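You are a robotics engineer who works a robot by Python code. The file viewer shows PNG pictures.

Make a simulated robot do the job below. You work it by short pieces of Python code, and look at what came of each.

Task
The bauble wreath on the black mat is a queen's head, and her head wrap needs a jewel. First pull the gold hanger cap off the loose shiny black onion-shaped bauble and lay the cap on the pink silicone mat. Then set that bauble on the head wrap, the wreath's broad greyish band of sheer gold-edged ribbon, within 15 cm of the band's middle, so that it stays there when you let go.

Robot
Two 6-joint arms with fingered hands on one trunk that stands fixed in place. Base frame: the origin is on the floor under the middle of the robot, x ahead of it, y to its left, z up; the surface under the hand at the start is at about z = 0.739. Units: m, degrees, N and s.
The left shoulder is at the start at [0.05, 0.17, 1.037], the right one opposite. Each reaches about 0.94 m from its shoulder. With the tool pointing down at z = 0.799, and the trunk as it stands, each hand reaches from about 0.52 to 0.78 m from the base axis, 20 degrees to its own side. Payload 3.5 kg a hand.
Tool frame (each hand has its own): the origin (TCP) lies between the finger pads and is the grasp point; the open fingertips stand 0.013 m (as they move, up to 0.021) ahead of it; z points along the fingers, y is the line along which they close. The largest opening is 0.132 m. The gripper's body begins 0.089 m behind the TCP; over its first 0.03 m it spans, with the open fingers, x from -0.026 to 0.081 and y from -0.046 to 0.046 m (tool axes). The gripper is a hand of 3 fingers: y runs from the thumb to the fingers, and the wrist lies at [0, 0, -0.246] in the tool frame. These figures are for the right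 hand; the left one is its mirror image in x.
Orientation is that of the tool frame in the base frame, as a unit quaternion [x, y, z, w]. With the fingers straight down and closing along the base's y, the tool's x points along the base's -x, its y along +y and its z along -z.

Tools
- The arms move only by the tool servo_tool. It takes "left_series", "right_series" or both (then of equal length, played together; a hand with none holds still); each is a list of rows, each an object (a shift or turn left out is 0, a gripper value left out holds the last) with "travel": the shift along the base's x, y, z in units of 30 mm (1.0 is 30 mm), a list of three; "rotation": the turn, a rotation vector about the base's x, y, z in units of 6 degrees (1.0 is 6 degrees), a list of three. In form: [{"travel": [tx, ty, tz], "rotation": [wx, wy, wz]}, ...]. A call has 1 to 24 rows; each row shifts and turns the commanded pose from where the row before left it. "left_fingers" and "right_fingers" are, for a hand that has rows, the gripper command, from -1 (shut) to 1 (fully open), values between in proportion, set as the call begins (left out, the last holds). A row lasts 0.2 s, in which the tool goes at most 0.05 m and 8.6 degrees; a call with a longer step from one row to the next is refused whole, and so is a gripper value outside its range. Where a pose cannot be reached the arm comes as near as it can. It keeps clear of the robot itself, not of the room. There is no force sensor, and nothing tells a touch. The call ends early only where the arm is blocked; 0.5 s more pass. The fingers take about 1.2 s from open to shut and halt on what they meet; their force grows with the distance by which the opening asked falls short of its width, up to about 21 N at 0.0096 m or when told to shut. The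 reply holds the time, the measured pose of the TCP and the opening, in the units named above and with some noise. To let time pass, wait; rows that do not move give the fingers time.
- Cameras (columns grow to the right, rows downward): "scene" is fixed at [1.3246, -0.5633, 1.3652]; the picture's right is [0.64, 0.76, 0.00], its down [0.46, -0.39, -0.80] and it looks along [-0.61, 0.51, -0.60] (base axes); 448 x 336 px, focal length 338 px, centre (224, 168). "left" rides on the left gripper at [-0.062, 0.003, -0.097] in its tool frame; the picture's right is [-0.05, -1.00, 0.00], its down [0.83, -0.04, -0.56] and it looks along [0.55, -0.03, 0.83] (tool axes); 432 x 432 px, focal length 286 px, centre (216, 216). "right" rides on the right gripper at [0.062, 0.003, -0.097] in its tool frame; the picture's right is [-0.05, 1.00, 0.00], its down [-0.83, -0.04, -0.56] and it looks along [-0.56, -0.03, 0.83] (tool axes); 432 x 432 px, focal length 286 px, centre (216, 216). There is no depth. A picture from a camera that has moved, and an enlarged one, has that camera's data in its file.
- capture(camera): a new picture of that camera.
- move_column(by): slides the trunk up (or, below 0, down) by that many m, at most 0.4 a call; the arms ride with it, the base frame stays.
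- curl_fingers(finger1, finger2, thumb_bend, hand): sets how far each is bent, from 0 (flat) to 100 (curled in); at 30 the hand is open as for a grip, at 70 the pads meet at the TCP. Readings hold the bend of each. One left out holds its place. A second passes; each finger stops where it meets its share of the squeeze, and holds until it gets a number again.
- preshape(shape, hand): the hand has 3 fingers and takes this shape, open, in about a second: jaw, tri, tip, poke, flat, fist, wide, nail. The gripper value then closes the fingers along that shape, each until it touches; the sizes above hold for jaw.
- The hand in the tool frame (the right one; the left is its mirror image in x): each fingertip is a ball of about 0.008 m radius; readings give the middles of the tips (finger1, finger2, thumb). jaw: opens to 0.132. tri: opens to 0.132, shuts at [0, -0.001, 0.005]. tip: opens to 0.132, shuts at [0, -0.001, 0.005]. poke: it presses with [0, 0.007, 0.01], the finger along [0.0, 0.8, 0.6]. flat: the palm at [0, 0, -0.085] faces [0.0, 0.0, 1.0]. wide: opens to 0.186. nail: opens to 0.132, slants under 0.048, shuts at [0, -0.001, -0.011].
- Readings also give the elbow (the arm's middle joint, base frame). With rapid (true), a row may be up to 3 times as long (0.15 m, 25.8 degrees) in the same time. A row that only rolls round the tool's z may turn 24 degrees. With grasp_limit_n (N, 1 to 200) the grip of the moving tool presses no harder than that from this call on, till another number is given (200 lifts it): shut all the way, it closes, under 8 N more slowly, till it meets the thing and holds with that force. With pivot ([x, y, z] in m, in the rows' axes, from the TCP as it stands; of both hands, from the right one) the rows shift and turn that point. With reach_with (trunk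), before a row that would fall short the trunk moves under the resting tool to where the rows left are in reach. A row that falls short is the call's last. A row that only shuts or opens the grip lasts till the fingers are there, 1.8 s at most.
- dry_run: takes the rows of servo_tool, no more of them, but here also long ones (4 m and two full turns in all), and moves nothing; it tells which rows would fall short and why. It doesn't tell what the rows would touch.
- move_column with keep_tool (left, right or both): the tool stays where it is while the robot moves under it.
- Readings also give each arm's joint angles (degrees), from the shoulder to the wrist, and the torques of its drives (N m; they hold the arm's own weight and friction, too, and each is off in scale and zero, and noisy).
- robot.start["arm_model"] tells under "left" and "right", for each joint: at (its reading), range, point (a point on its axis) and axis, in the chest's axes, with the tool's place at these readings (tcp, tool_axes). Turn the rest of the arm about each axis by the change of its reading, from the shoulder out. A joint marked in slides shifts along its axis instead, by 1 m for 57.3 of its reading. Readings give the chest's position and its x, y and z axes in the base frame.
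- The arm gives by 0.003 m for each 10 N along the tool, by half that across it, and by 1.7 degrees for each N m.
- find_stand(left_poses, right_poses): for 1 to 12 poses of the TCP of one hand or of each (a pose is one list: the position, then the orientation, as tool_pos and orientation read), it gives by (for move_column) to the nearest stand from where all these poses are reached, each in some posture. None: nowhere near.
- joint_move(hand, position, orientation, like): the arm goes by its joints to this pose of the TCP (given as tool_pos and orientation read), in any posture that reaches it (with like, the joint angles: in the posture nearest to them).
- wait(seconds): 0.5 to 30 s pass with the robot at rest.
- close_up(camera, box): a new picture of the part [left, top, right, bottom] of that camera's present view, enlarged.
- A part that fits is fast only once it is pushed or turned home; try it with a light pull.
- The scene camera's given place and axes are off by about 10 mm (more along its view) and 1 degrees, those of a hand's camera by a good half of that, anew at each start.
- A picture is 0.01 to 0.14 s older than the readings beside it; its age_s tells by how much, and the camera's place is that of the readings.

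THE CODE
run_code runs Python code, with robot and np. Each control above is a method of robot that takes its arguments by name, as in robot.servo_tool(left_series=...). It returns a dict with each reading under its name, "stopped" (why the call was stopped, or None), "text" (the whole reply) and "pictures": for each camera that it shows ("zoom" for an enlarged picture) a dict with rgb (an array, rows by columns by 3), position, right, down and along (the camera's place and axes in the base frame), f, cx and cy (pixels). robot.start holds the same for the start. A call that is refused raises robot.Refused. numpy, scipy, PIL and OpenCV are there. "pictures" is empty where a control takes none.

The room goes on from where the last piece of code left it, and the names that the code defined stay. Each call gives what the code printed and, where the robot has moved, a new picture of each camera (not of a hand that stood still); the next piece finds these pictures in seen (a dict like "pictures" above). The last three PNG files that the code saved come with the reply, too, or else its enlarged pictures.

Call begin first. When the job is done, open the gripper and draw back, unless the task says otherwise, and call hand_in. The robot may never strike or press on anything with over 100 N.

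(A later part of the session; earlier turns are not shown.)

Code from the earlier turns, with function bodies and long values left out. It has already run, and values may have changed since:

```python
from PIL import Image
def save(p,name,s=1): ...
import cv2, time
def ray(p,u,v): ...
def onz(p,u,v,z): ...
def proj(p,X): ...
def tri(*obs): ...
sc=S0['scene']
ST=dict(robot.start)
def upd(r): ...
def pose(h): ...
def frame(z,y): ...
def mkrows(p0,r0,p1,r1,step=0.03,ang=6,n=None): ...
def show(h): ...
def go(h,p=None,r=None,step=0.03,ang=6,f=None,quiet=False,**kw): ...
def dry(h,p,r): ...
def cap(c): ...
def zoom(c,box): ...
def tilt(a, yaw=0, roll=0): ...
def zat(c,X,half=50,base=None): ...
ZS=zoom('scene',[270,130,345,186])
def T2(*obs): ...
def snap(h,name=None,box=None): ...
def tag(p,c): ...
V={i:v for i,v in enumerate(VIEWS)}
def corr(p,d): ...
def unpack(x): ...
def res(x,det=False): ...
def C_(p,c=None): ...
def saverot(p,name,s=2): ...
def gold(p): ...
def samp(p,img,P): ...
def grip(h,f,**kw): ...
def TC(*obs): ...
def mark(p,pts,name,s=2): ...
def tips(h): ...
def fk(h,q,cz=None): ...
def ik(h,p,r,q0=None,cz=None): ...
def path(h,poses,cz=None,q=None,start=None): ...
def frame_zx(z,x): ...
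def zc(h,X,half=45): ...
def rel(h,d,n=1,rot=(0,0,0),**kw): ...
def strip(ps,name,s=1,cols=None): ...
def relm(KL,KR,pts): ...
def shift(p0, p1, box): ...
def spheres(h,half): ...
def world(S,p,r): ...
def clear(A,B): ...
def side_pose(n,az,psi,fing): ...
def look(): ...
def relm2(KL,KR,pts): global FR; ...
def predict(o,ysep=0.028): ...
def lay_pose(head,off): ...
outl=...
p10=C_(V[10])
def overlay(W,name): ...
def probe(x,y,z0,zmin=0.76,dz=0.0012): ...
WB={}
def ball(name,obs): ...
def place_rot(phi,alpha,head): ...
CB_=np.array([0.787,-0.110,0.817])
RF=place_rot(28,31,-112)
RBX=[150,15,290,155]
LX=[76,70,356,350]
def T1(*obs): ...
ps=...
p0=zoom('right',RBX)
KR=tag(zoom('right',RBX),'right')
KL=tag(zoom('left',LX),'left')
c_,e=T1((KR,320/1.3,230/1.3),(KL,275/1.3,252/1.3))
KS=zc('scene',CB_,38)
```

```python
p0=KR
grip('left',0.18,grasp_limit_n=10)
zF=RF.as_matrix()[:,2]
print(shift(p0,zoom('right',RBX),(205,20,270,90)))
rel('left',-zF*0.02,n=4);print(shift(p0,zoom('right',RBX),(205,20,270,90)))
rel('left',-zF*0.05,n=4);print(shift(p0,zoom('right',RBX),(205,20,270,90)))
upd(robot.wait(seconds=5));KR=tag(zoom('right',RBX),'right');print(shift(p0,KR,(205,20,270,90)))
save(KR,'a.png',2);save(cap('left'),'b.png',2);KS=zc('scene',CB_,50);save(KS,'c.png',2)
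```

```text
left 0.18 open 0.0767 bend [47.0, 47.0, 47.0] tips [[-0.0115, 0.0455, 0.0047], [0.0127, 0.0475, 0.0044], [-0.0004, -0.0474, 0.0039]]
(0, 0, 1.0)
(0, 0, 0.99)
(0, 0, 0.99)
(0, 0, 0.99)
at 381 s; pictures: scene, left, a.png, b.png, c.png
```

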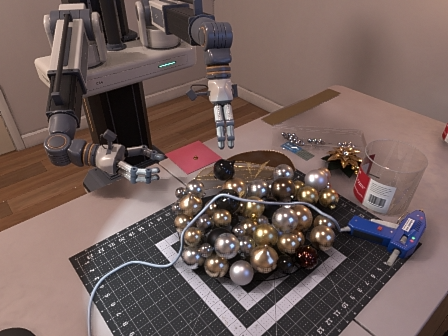

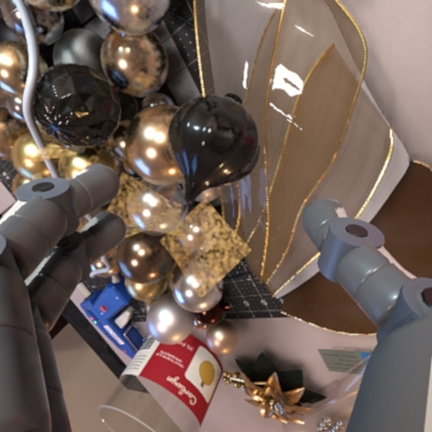

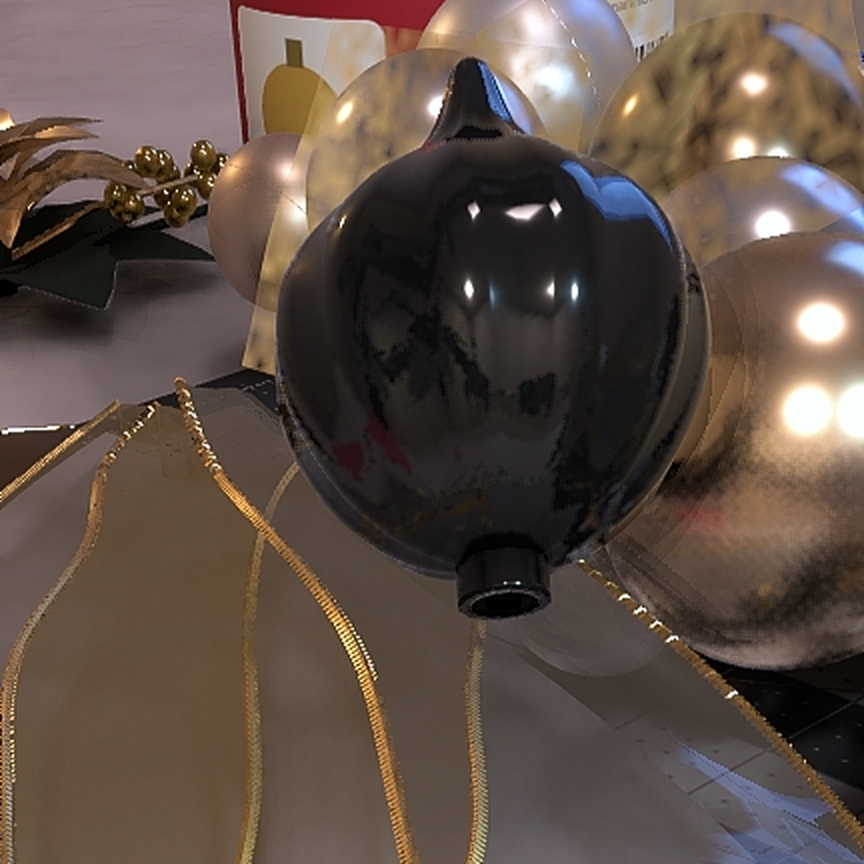

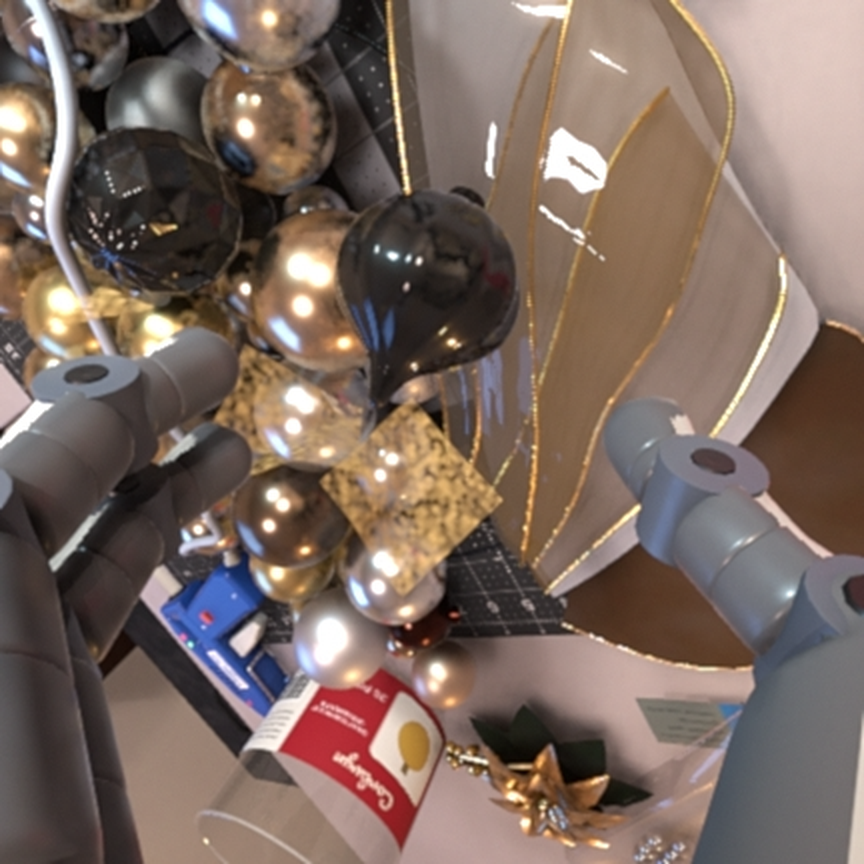

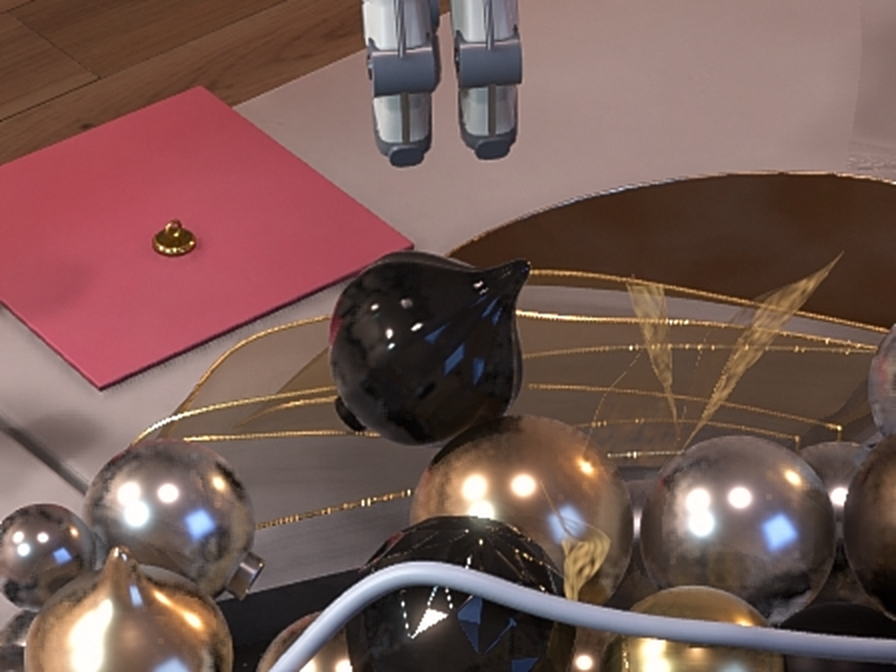

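```python
s_before=zoom('scene',[190,140,265,196])
go('left',[0.68,0.12,0.97],tilt(25,0,60),f=1,step=0.02,ang=6)
go('left',[0.62,0.30,0.99],tilt(15,10,10),step=0.03,ang=7)
go('right',[0.62,-0.29,0.90],tilt(65,40,180),step=0.02)
go('right',[0.60,-0.32,0.98],tilt(35,10,180),step=0.02,f=1)
upd(robot.wait(seconds=15))
s_after=zoom('scene',[190,140,265,196]);print('bauble shift px',shift(s_before,s_after,(130,110,290,240)))
fin=cap('scene');A_=np.asarray(sc['rgb']).astype(float);B_=np.asarray(fin['rgb']).astype(float)
df=np.clip(np.abs(cv2.GaussianBlur(A_,(0,0),0.8)-cv2.GaussianBlur(B_,(0,0),0.8)).max(2)*4,0,255).astype(np.uint8)
Image.fromarray(cv2.resize(df,None,fx=2,fy=2)).save('a.png')
save(zoom('scene',[150,110,374,278]),'b.png',2)
poly=np.array([onz(p10,u/2,v/2,0.753)[:2] for u,v in outl]).astype(np.float32);M_=cv2.moments(poly*1000);mid=np.array([M_['m10'],M_['m01']])/M_['m00']/1000
print('band middle',mid,'bauble',c_,'dist',np.linalg.norm(c_[:2]-mid))
```

```text
left pos [0.6794 0.1204 0.9705] z [ 0.4243  0.0023 -0.9055] y [0.7807 0.5057 0.3671] open 0.1314 joints [-5.4, 106.7, 0.0, 7.4, -2.4, -81.5, 35.6] chest z 1.037
  err [-0.0006  0.0004  0.0005] 0.41450329616805903
left pos [0.6195 0.2989 0.9896] z [ 0.2578  0.0439 -0.9652] y [-0.0077  0.999   0.0434] open 0.1314 joints [13.2, 110.3, 0.0, 7.6, 1.0, -95.2, 77.1] chest z 1.037
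  err [-0.0005 -0.0011 -0.0004] 0.2202096761295466
right pos [ 0.6199 -0.2891  0.9007] z [ 0.6936  0.5823 -0.4241] y [ 0.6425 -0.7663 -0.0015] open 0.0526 joints [33.4, 86.2, 0.0, 3.3, 65.0, -73.5, 3.7] chest z 1.037
  err [-0.0001  0.0009  0.0007] 0.1286698713360433
right pos [ 0.5987 -0.3192  0.9798] z [ 0.5637  0.1029 -0.8196] y [ 0.1745 -0.9846 -0.0036] open 0.1313 joints [23.2, 108.1, 0.0, 2.8, 18.9, -78.4, 58.0] chest z 1.037
  err [-0.0013  0.0008 -0.0002] 0.2144931131697235
bauble shift px (0, 0, 0.95)
band middle [ 0.7751 -0.0832] bauble [ 0.7884 -0.1228  0.8219] dist 0.04184335882039373
at 406 s; pictures: scene, right, left, a.png, b.png
```

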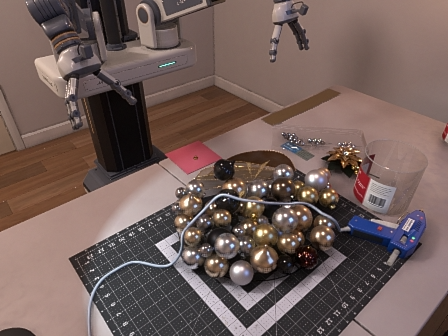

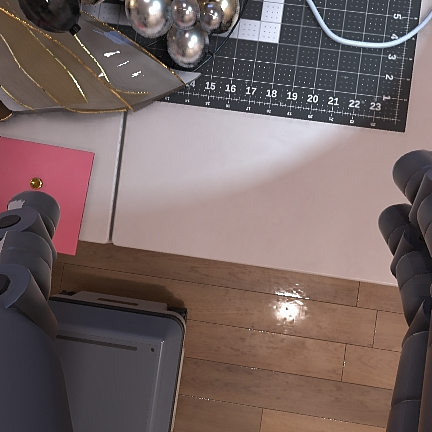

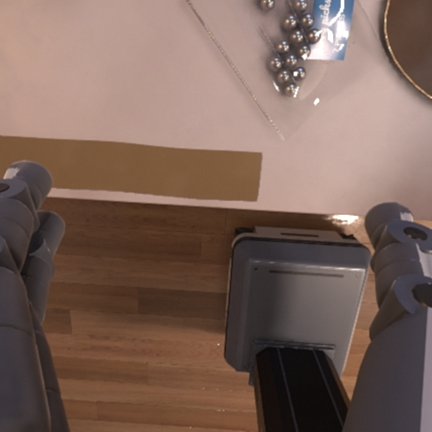

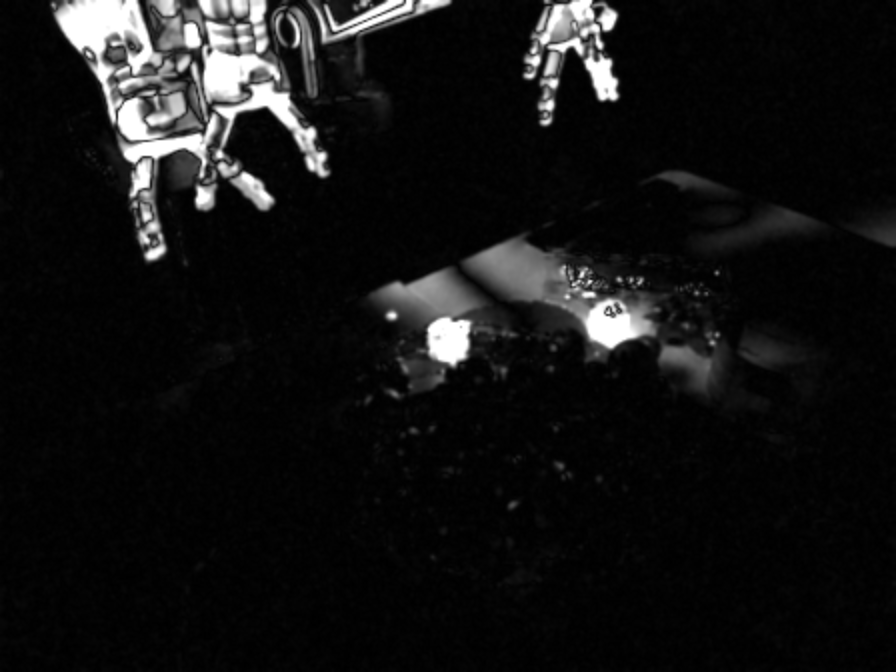

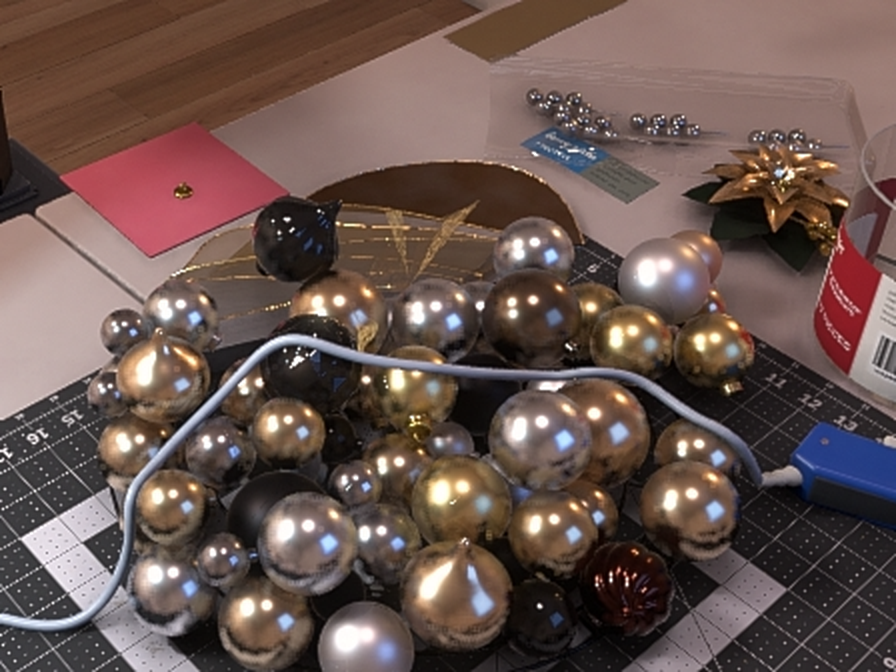

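```python
ZE=zoom('scene',[270,130,345,186]);strip([ZS,ZE],'a.png',1.7)
go('left',[0.80,0.18,0.97],tilt(40),step=0.03)
LE=tag(cap('left'),'left')
def rect(p,z=0.746):
    xs=np.arange(0.92,0.66,-0.0004);ys=np.arange(0.36,0.14,-0.0004);X_,Y_=np.meshgrid(xs,ys,indexing='ij')
    return {'rgb':samp(C_(p),np.asarray(p['rgb']).astype(np.uint8),np.stack([X_,Y_,np.full_like(X_,z)],-1))}
strip([rect(V[0]),rect(LE)],'b.png',1.1)
go('left',[0.62,0.30,0.99],tilt(15,10,10),step=0.03,ang=7)
```

```text
left pos [0.8006 0.1809 0.9681] z [ 0.6426  0.0024 -0.7662] y [0.0024 1.     0.0051] open 0.1314 joints [0.9, 101.6, 0.0, 10.5, 0.4, -61.6, 88.9] chest z 1.037
  err [ 0.0006  0.0009 -0.0019] 0.32433317811744433
left pos [0.6194 0.2982 0.9931] z [ 0.2596  0.0441 -0.9647] y [-0.0097  0.999   0.0431] open 0.1314 joints [13.2, 110.5, 0.0, 7.7, 0.9, -95.2, 77.2] chest z 1.037
  err [-0.0006 -0.0018  0.0031] 0.37413801431916577
at 410 s; pictures: scene, a.png, b.png
```

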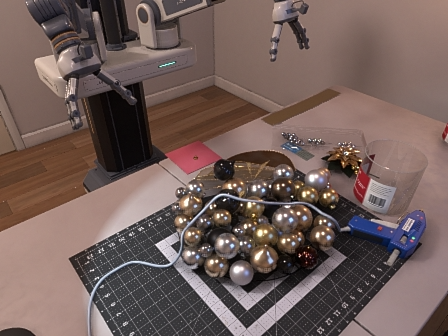

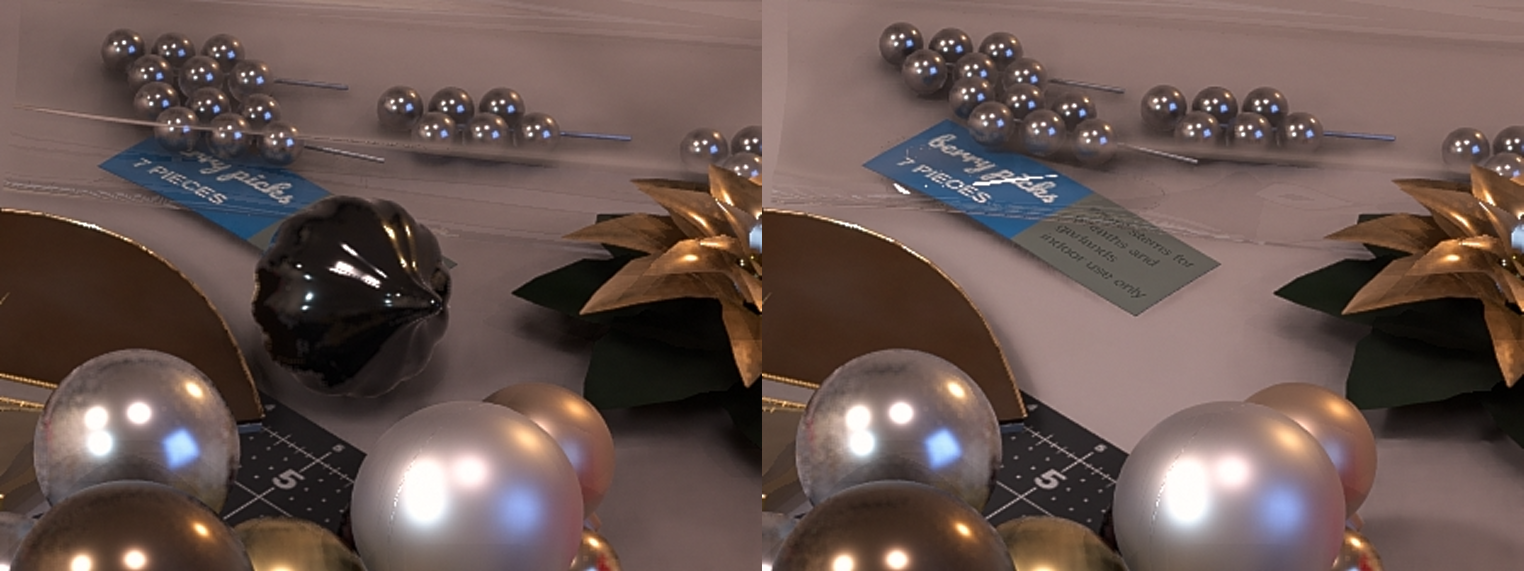

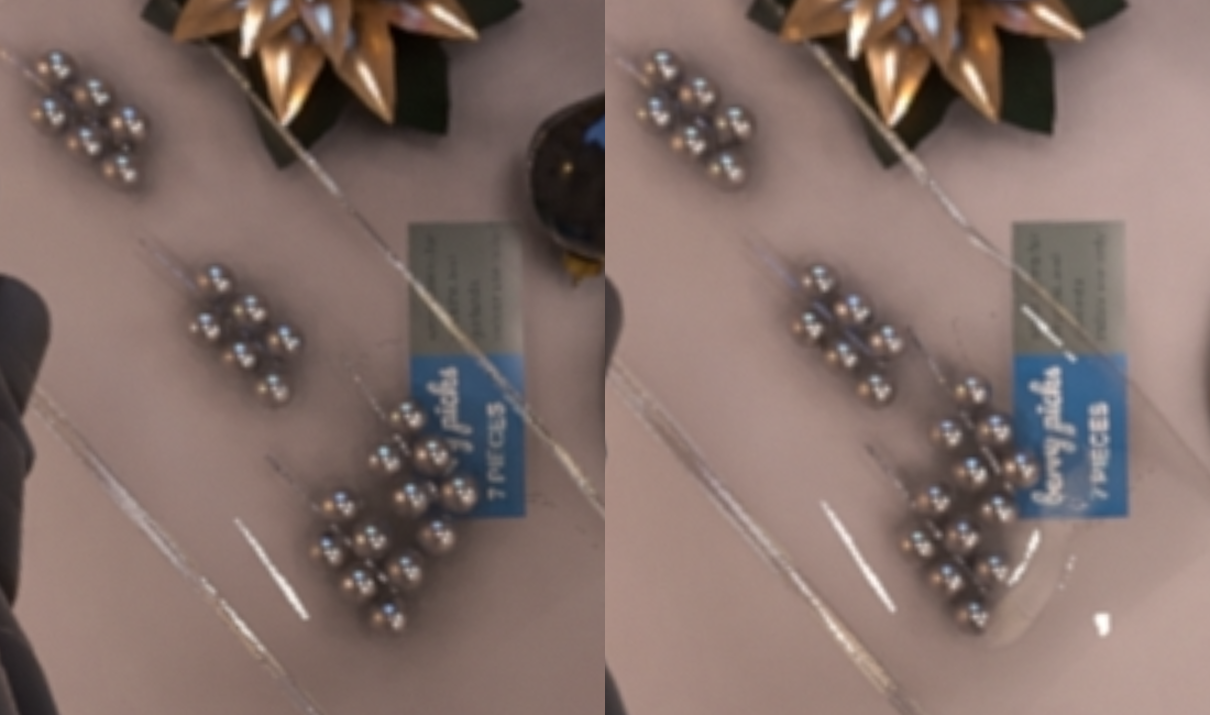

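Request:
hand_in()

```text
Handed in.
```

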